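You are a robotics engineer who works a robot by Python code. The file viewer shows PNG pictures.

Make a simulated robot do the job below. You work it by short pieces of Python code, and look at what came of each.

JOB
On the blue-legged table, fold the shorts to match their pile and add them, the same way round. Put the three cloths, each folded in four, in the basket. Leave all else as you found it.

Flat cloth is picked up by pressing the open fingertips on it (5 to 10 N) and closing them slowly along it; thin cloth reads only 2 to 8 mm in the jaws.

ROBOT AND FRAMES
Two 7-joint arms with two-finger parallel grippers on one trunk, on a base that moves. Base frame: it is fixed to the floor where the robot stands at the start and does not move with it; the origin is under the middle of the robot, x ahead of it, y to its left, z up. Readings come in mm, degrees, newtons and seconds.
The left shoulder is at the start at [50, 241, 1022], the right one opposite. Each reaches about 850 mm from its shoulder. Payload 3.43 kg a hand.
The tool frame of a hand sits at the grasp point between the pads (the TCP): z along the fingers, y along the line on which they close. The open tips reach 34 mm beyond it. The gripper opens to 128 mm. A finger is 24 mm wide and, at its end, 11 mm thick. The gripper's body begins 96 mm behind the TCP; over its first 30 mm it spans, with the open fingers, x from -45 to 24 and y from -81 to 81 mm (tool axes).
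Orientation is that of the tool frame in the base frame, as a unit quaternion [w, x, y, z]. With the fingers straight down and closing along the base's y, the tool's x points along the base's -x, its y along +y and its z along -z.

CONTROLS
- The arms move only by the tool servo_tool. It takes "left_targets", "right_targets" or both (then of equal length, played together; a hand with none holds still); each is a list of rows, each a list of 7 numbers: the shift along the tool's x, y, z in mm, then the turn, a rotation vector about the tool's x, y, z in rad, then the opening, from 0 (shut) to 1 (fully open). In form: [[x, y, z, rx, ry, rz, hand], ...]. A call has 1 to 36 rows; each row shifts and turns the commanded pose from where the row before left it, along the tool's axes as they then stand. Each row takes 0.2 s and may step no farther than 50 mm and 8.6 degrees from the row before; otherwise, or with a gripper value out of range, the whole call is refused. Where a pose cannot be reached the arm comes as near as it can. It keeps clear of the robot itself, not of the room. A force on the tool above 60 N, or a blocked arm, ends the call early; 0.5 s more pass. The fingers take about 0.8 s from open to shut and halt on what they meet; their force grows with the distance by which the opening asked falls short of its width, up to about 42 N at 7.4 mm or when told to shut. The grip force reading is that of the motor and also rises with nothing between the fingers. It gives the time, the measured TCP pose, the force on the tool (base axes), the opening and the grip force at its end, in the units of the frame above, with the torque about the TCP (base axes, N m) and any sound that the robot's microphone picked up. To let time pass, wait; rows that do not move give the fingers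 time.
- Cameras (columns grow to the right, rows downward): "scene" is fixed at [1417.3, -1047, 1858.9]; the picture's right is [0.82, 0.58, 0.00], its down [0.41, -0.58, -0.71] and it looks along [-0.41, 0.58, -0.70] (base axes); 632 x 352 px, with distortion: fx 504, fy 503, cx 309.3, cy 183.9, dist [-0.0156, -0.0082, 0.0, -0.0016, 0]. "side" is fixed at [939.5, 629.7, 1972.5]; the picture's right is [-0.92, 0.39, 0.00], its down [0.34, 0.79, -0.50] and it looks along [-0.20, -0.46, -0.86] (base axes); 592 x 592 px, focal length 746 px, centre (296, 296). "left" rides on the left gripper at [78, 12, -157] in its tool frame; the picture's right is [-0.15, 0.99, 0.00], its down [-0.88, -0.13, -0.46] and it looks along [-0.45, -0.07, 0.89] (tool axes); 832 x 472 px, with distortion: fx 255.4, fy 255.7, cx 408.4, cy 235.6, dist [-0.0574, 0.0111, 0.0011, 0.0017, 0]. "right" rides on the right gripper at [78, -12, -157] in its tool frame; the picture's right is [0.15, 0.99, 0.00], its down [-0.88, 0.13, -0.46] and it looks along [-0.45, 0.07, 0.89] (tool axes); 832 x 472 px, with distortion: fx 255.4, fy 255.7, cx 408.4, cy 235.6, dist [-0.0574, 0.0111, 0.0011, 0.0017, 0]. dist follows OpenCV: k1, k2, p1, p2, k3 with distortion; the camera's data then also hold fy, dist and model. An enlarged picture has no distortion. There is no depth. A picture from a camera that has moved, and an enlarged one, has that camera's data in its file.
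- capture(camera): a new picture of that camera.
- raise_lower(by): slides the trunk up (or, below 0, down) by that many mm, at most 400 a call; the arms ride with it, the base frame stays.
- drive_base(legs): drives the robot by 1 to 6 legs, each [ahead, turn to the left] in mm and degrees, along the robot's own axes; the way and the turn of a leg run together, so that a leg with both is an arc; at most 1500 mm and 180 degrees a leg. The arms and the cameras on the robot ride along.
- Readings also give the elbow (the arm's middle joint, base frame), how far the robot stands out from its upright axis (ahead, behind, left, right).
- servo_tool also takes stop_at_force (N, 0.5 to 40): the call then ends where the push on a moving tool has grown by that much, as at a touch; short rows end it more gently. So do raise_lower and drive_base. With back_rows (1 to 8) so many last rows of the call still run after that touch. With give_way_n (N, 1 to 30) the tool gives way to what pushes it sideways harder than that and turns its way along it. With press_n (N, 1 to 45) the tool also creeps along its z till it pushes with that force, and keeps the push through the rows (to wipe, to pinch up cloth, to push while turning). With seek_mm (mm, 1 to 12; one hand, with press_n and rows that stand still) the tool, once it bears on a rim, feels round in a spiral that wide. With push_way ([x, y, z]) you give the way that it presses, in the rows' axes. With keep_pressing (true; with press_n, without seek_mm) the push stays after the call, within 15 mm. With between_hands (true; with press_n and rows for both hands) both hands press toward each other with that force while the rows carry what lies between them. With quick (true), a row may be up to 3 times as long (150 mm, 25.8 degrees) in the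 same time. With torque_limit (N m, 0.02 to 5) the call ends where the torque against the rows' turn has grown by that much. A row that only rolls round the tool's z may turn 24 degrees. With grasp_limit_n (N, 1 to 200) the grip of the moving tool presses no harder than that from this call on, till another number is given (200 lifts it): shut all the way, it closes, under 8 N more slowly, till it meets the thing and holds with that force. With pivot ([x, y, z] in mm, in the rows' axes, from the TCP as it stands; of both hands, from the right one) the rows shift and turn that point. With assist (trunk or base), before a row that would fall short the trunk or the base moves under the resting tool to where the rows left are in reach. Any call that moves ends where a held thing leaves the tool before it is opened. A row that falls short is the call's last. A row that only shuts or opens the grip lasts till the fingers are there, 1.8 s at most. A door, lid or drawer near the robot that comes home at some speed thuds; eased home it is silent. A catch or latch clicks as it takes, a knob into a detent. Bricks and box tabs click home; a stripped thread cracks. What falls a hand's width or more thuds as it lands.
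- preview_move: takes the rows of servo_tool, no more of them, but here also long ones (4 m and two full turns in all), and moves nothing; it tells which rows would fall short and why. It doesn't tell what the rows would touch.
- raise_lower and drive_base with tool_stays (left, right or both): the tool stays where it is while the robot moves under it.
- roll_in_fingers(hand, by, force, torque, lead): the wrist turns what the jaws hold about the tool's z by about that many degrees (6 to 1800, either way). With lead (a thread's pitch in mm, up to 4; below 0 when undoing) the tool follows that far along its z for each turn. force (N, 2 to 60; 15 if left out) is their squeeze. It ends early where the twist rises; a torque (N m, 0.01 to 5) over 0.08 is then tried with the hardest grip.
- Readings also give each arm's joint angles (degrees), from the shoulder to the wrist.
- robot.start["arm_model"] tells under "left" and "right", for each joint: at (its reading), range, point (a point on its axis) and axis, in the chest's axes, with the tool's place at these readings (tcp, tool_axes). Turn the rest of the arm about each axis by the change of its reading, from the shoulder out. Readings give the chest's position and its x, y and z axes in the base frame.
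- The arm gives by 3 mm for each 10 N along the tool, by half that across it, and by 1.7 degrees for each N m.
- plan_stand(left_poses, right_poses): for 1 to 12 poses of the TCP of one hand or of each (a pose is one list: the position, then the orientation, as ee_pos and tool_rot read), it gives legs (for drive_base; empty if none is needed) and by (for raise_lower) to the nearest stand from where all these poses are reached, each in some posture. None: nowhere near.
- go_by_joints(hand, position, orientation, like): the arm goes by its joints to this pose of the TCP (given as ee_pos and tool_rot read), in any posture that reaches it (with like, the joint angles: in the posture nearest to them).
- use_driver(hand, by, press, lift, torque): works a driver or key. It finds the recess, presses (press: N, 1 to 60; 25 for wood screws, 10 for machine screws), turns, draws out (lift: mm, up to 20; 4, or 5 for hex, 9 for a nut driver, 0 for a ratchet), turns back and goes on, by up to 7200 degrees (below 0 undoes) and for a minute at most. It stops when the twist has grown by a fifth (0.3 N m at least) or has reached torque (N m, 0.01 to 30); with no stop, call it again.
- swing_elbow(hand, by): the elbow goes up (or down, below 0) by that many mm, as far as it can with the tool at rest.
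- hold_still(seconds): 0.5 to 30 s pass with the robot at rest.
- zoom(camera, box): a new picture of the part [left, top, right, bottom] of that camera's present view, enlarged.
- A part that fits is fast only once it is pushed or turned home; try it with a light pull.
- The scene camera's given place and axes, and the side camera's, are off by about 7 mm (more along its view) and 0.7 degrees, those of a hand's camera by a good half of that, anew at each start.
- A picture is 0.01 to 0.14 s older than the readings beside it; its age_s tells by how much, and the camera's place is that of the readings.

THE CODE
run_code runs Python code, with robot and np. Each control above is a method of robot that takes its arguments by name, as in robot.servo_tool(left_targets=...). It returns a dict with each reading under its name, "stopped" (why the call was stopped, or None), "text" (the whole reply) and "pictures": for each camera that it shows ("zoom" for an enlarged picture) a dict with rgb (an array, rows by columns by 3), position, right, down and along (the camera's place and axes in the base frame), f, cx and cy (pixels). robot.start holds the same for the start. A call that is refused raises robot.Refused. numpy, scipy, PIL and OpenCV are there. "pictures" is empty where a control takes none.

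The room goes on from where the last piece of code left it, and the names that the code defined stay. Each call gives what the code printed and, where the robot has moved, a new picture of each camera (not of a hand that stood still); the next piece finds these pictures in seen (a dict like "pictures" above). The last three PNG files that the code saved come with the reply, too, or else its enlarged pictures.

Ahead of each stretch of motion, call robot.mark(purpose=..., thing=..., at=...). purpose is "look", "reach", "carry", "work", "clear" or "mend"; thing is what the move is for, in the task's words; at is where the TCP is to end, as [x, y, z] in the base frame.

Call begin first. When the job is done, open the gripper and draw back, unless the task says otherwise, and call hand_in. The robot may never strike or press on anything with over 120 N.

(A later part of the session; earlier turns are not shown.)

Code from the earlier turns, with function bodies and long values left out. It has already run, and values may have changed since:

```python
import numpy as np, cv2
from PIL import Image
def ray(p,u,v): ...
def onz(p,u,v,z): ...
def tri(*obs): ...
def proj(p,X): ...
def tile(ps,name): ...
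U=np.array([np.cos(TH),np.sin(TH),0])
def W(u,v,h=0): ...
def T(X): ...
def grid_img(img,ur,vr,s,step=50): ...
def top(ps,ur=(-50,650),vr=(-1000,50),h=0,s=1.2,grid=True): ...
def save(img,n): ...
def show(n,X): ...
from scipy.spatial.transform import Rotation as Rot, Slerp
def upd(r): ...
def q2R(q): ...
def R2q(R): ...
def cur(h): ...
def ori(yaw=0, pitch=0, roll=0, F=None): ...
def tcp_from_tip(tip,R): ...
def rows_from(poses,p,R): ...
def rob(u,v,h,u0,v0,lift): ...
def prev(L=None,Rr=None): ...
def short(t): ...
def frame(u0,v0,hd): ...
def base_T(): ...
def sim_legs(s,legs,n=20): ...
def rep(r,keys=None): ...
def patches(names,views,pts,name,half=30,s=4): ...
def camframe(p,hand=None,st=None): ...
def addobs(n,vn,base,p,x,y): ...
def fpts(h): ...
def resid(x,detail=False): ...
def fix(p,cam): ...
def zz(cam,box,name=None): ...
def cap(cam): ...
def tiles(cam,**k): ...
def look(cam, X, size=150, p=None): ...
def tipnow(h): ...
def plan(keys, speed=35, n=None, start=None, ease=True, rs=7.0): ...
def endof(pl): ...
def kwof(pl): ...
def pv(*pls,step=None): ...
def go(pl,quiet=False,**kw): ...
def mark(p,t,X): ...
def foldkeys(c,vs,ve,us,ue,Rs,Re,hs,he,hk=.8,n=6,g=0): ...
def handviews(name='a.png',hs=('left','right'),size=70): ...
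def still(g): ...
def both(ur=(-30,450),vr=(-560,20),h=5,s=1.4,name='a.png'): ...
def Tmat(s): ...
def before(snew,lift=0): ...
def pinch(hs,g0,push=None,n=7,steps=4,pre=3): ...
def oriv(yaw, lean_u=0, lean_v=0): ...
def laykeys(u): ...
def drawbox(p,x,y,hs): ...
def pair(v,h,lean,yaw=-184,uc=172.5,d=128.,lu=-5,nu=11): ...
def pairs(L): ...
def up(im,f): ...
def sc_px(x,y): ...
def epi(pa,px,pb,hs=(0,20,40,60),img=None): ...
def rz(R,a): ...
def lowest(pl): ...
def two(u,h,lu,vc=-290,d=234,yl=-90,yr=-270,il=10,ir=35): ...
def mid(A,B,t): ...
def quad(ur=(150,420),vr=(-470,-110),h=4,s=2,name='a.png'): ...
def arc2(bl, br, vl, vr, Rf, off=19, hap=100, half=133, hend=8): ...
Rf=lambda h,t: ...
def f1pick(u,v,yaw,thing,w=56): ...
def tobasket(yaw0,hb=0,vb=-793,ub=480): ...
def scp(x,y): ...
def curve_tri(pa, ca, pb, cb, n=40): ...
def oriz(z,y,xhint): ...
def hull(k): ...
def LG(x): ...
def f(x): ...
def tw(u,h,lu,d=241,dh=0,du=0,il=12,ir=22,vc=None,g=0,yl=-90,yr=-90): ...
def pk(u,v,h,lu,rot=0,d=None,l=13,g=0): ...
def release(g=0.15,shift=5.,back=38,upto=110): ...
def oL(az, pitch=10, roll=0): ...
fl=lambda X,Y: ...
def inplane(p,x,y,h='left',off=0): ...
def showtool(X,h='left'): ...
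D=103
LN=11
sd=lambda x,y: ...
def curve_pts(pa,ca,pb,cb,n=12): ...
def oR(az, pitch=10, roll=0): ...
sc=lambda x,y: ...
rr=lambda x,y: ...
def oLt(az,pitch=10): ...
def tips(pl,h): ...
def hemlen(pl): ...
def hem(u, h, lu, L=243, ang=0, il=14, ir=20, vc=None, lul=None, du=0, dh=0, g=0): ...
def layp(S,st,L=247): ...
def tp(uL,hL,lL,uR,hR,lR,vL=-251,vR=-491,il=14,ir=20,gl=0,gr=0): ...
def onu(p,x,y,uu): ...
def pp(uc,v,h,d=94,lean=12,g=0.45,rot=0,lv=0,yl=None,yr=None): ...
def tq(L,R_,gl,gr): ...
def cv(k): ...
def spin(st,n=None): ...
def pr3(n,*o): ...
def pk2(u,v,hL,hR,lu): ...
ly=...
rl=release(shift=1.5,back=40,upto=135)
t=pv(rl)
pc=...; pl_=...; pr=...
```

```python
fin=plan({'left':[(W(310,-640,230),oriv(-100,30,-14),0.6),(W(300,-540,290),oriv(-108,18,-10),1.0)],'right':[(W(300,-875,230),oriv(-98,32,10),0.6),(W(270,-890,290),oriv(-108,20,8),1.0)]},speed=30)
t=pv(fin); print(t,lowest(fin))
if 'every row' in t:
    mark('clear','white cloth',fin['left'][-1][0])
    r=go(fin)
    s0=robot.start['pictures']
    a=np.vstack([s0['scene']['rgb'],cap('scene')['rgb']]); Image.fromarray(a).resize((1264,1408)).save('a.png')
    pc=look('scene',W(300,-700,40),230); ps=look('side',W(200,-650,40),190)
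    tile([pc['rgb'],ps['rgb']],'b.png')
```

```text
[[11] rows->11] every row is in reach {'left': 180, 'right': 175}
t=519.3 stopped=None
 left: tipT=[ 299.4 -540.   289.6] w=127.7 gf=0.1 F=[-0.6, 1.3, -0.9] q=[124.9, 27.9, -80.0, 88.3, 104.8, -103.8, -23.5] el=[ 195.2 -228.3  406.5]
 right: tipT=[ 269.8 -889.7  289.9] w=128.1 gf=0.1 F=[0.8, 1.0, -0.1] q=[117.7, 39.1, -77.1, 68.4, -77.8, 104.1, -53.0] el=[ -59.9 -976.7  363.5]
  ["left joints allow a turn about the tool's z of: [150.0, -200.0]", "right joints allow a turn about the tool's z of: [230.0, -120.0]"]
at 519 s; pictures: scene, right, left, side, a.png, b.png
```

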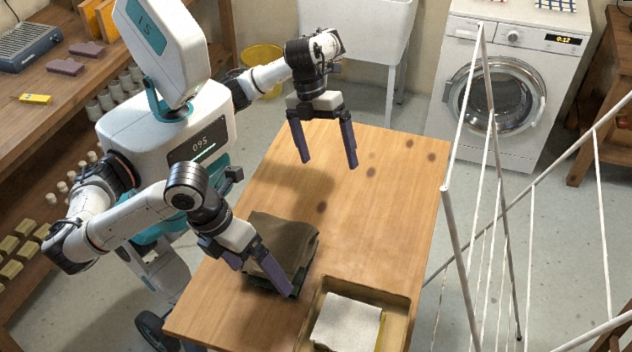

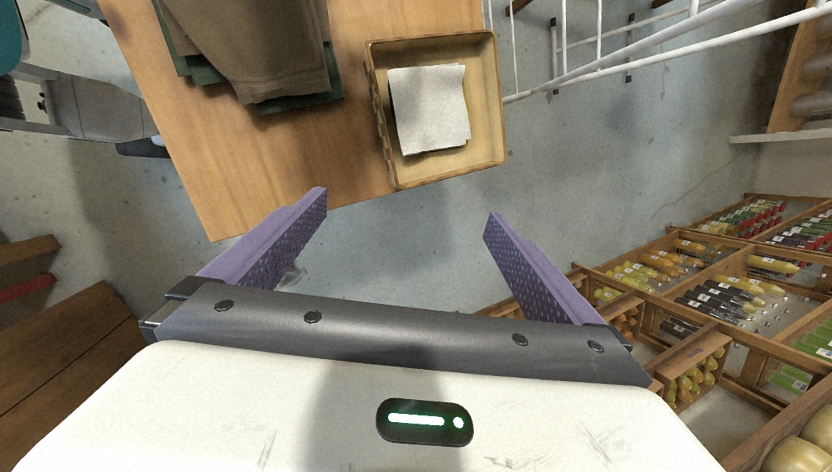

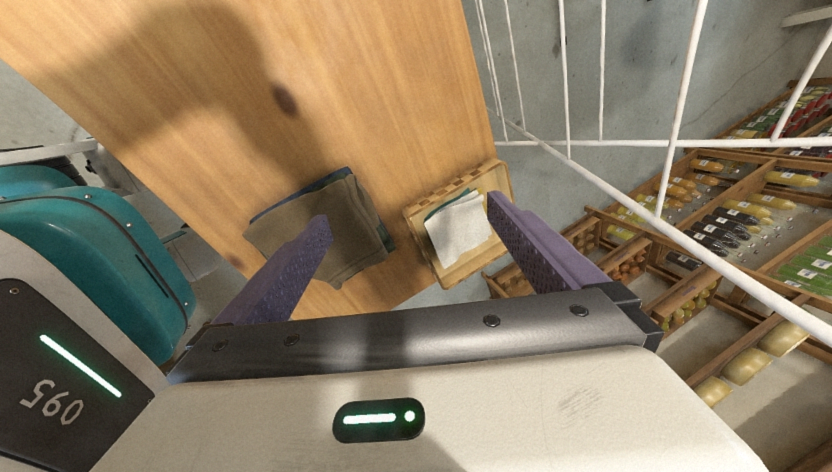

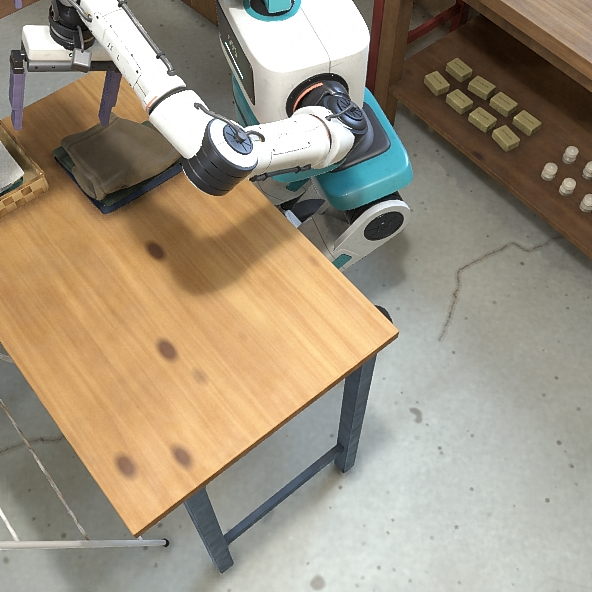

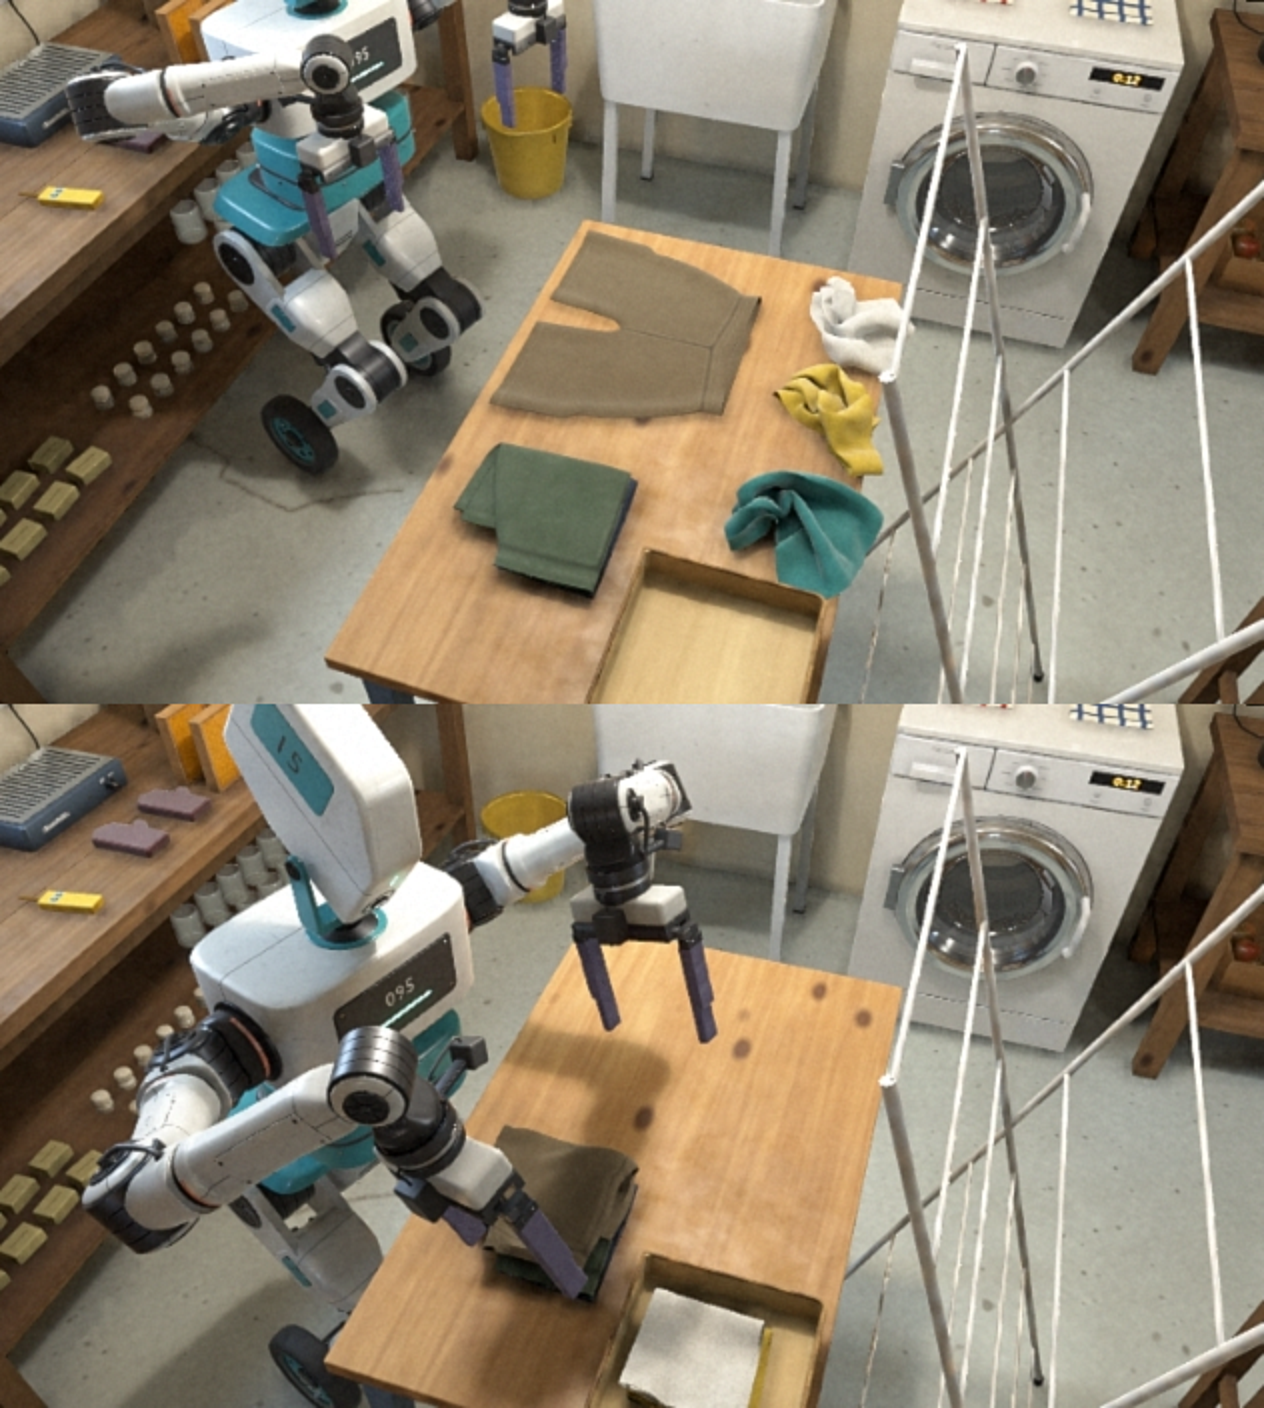

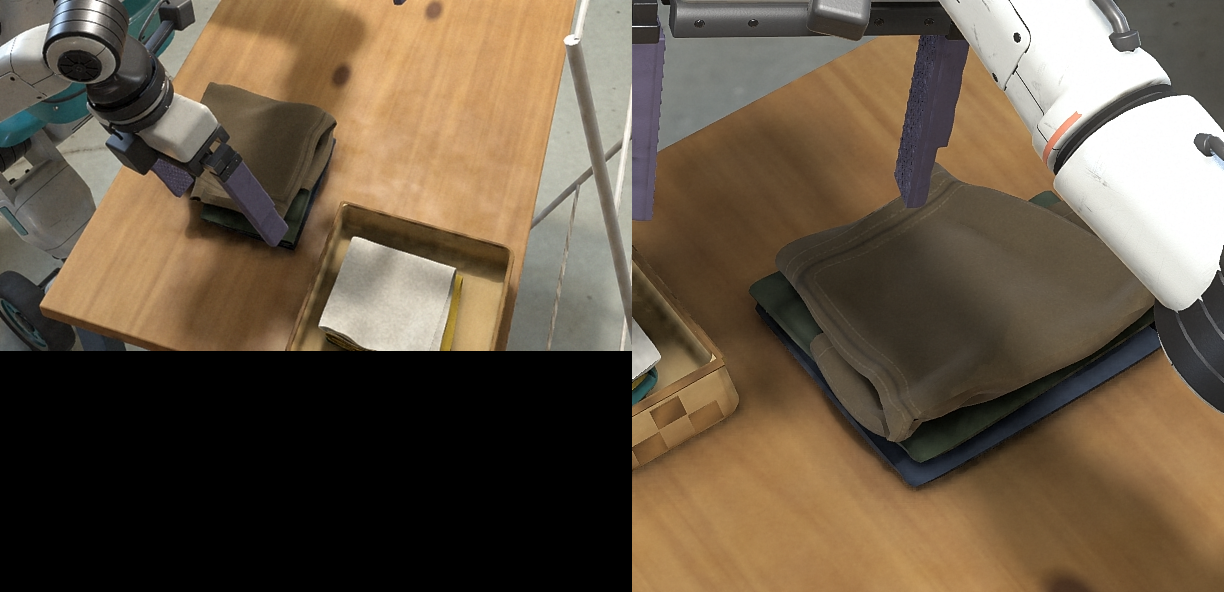

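```python
ur=(20,340);vr=(-800,-480)
a=top(fix(dict(s0['side']),'side'),ur=ur,vr=vr,h=25,s=1.6); b=top(fix(dict(s0['scene']),'scene'),ur=ur,vr=vr,h=25,s=1.6)
c=top(tiles('side',ur=ur,vr=vr),ur=ur,vr=vr,h=40,s=1.6); d=top([cap('left'),cap('right')],ur=ur,vr=vr,h=40,s=1.6)
save(np.vstack([np.hstack([a,b]),np.hstack([c,d])]),'a.png')
pr=look('right',W(440,-790,40),130); tile([pr['rgb']],'b.png')
```

```text
at 519 s; pictures: a.png, b.png
```

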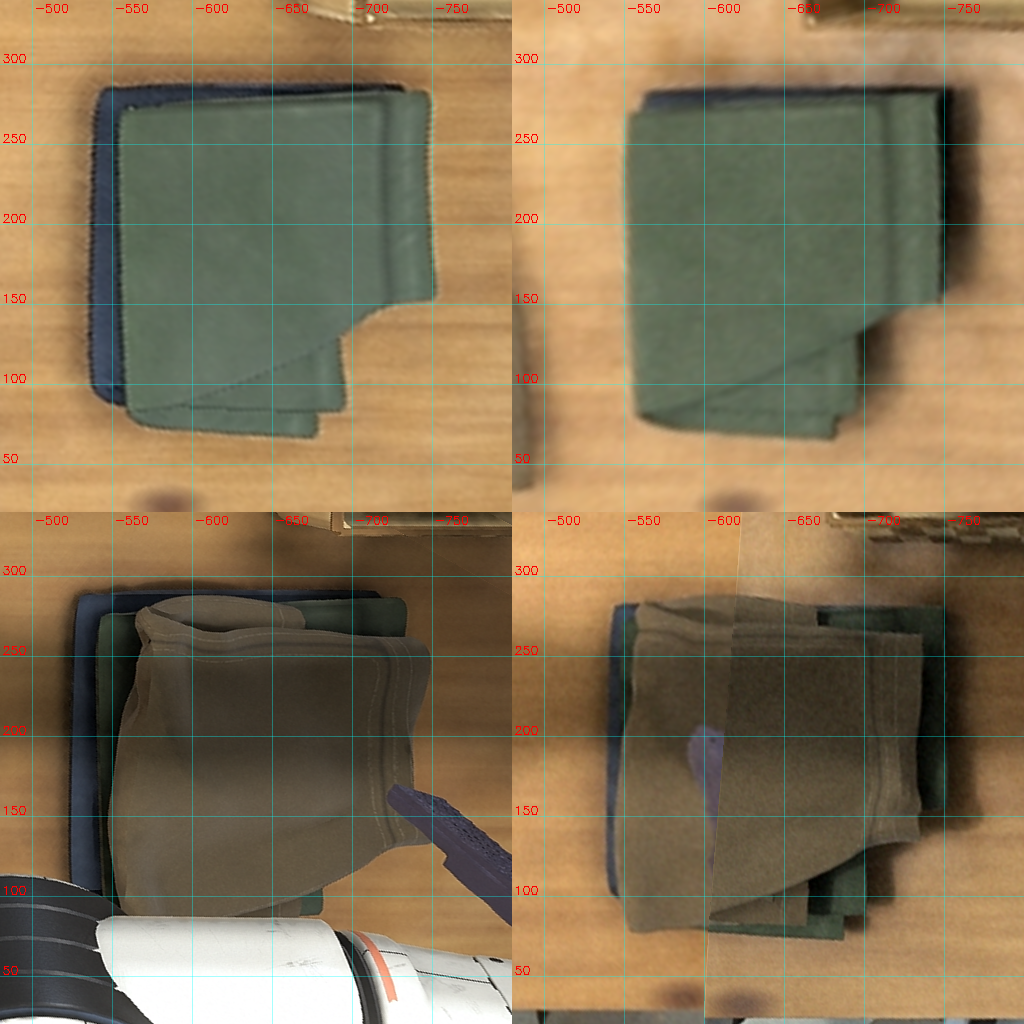

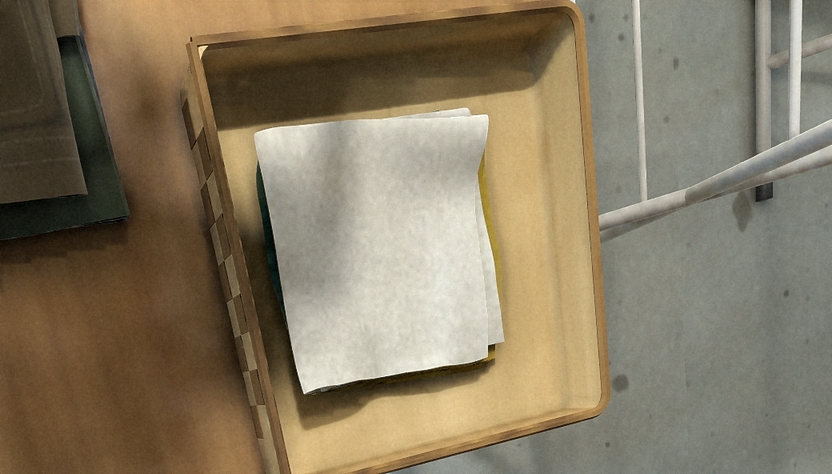

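Request:
hand_in()

```text
Handed in.
```

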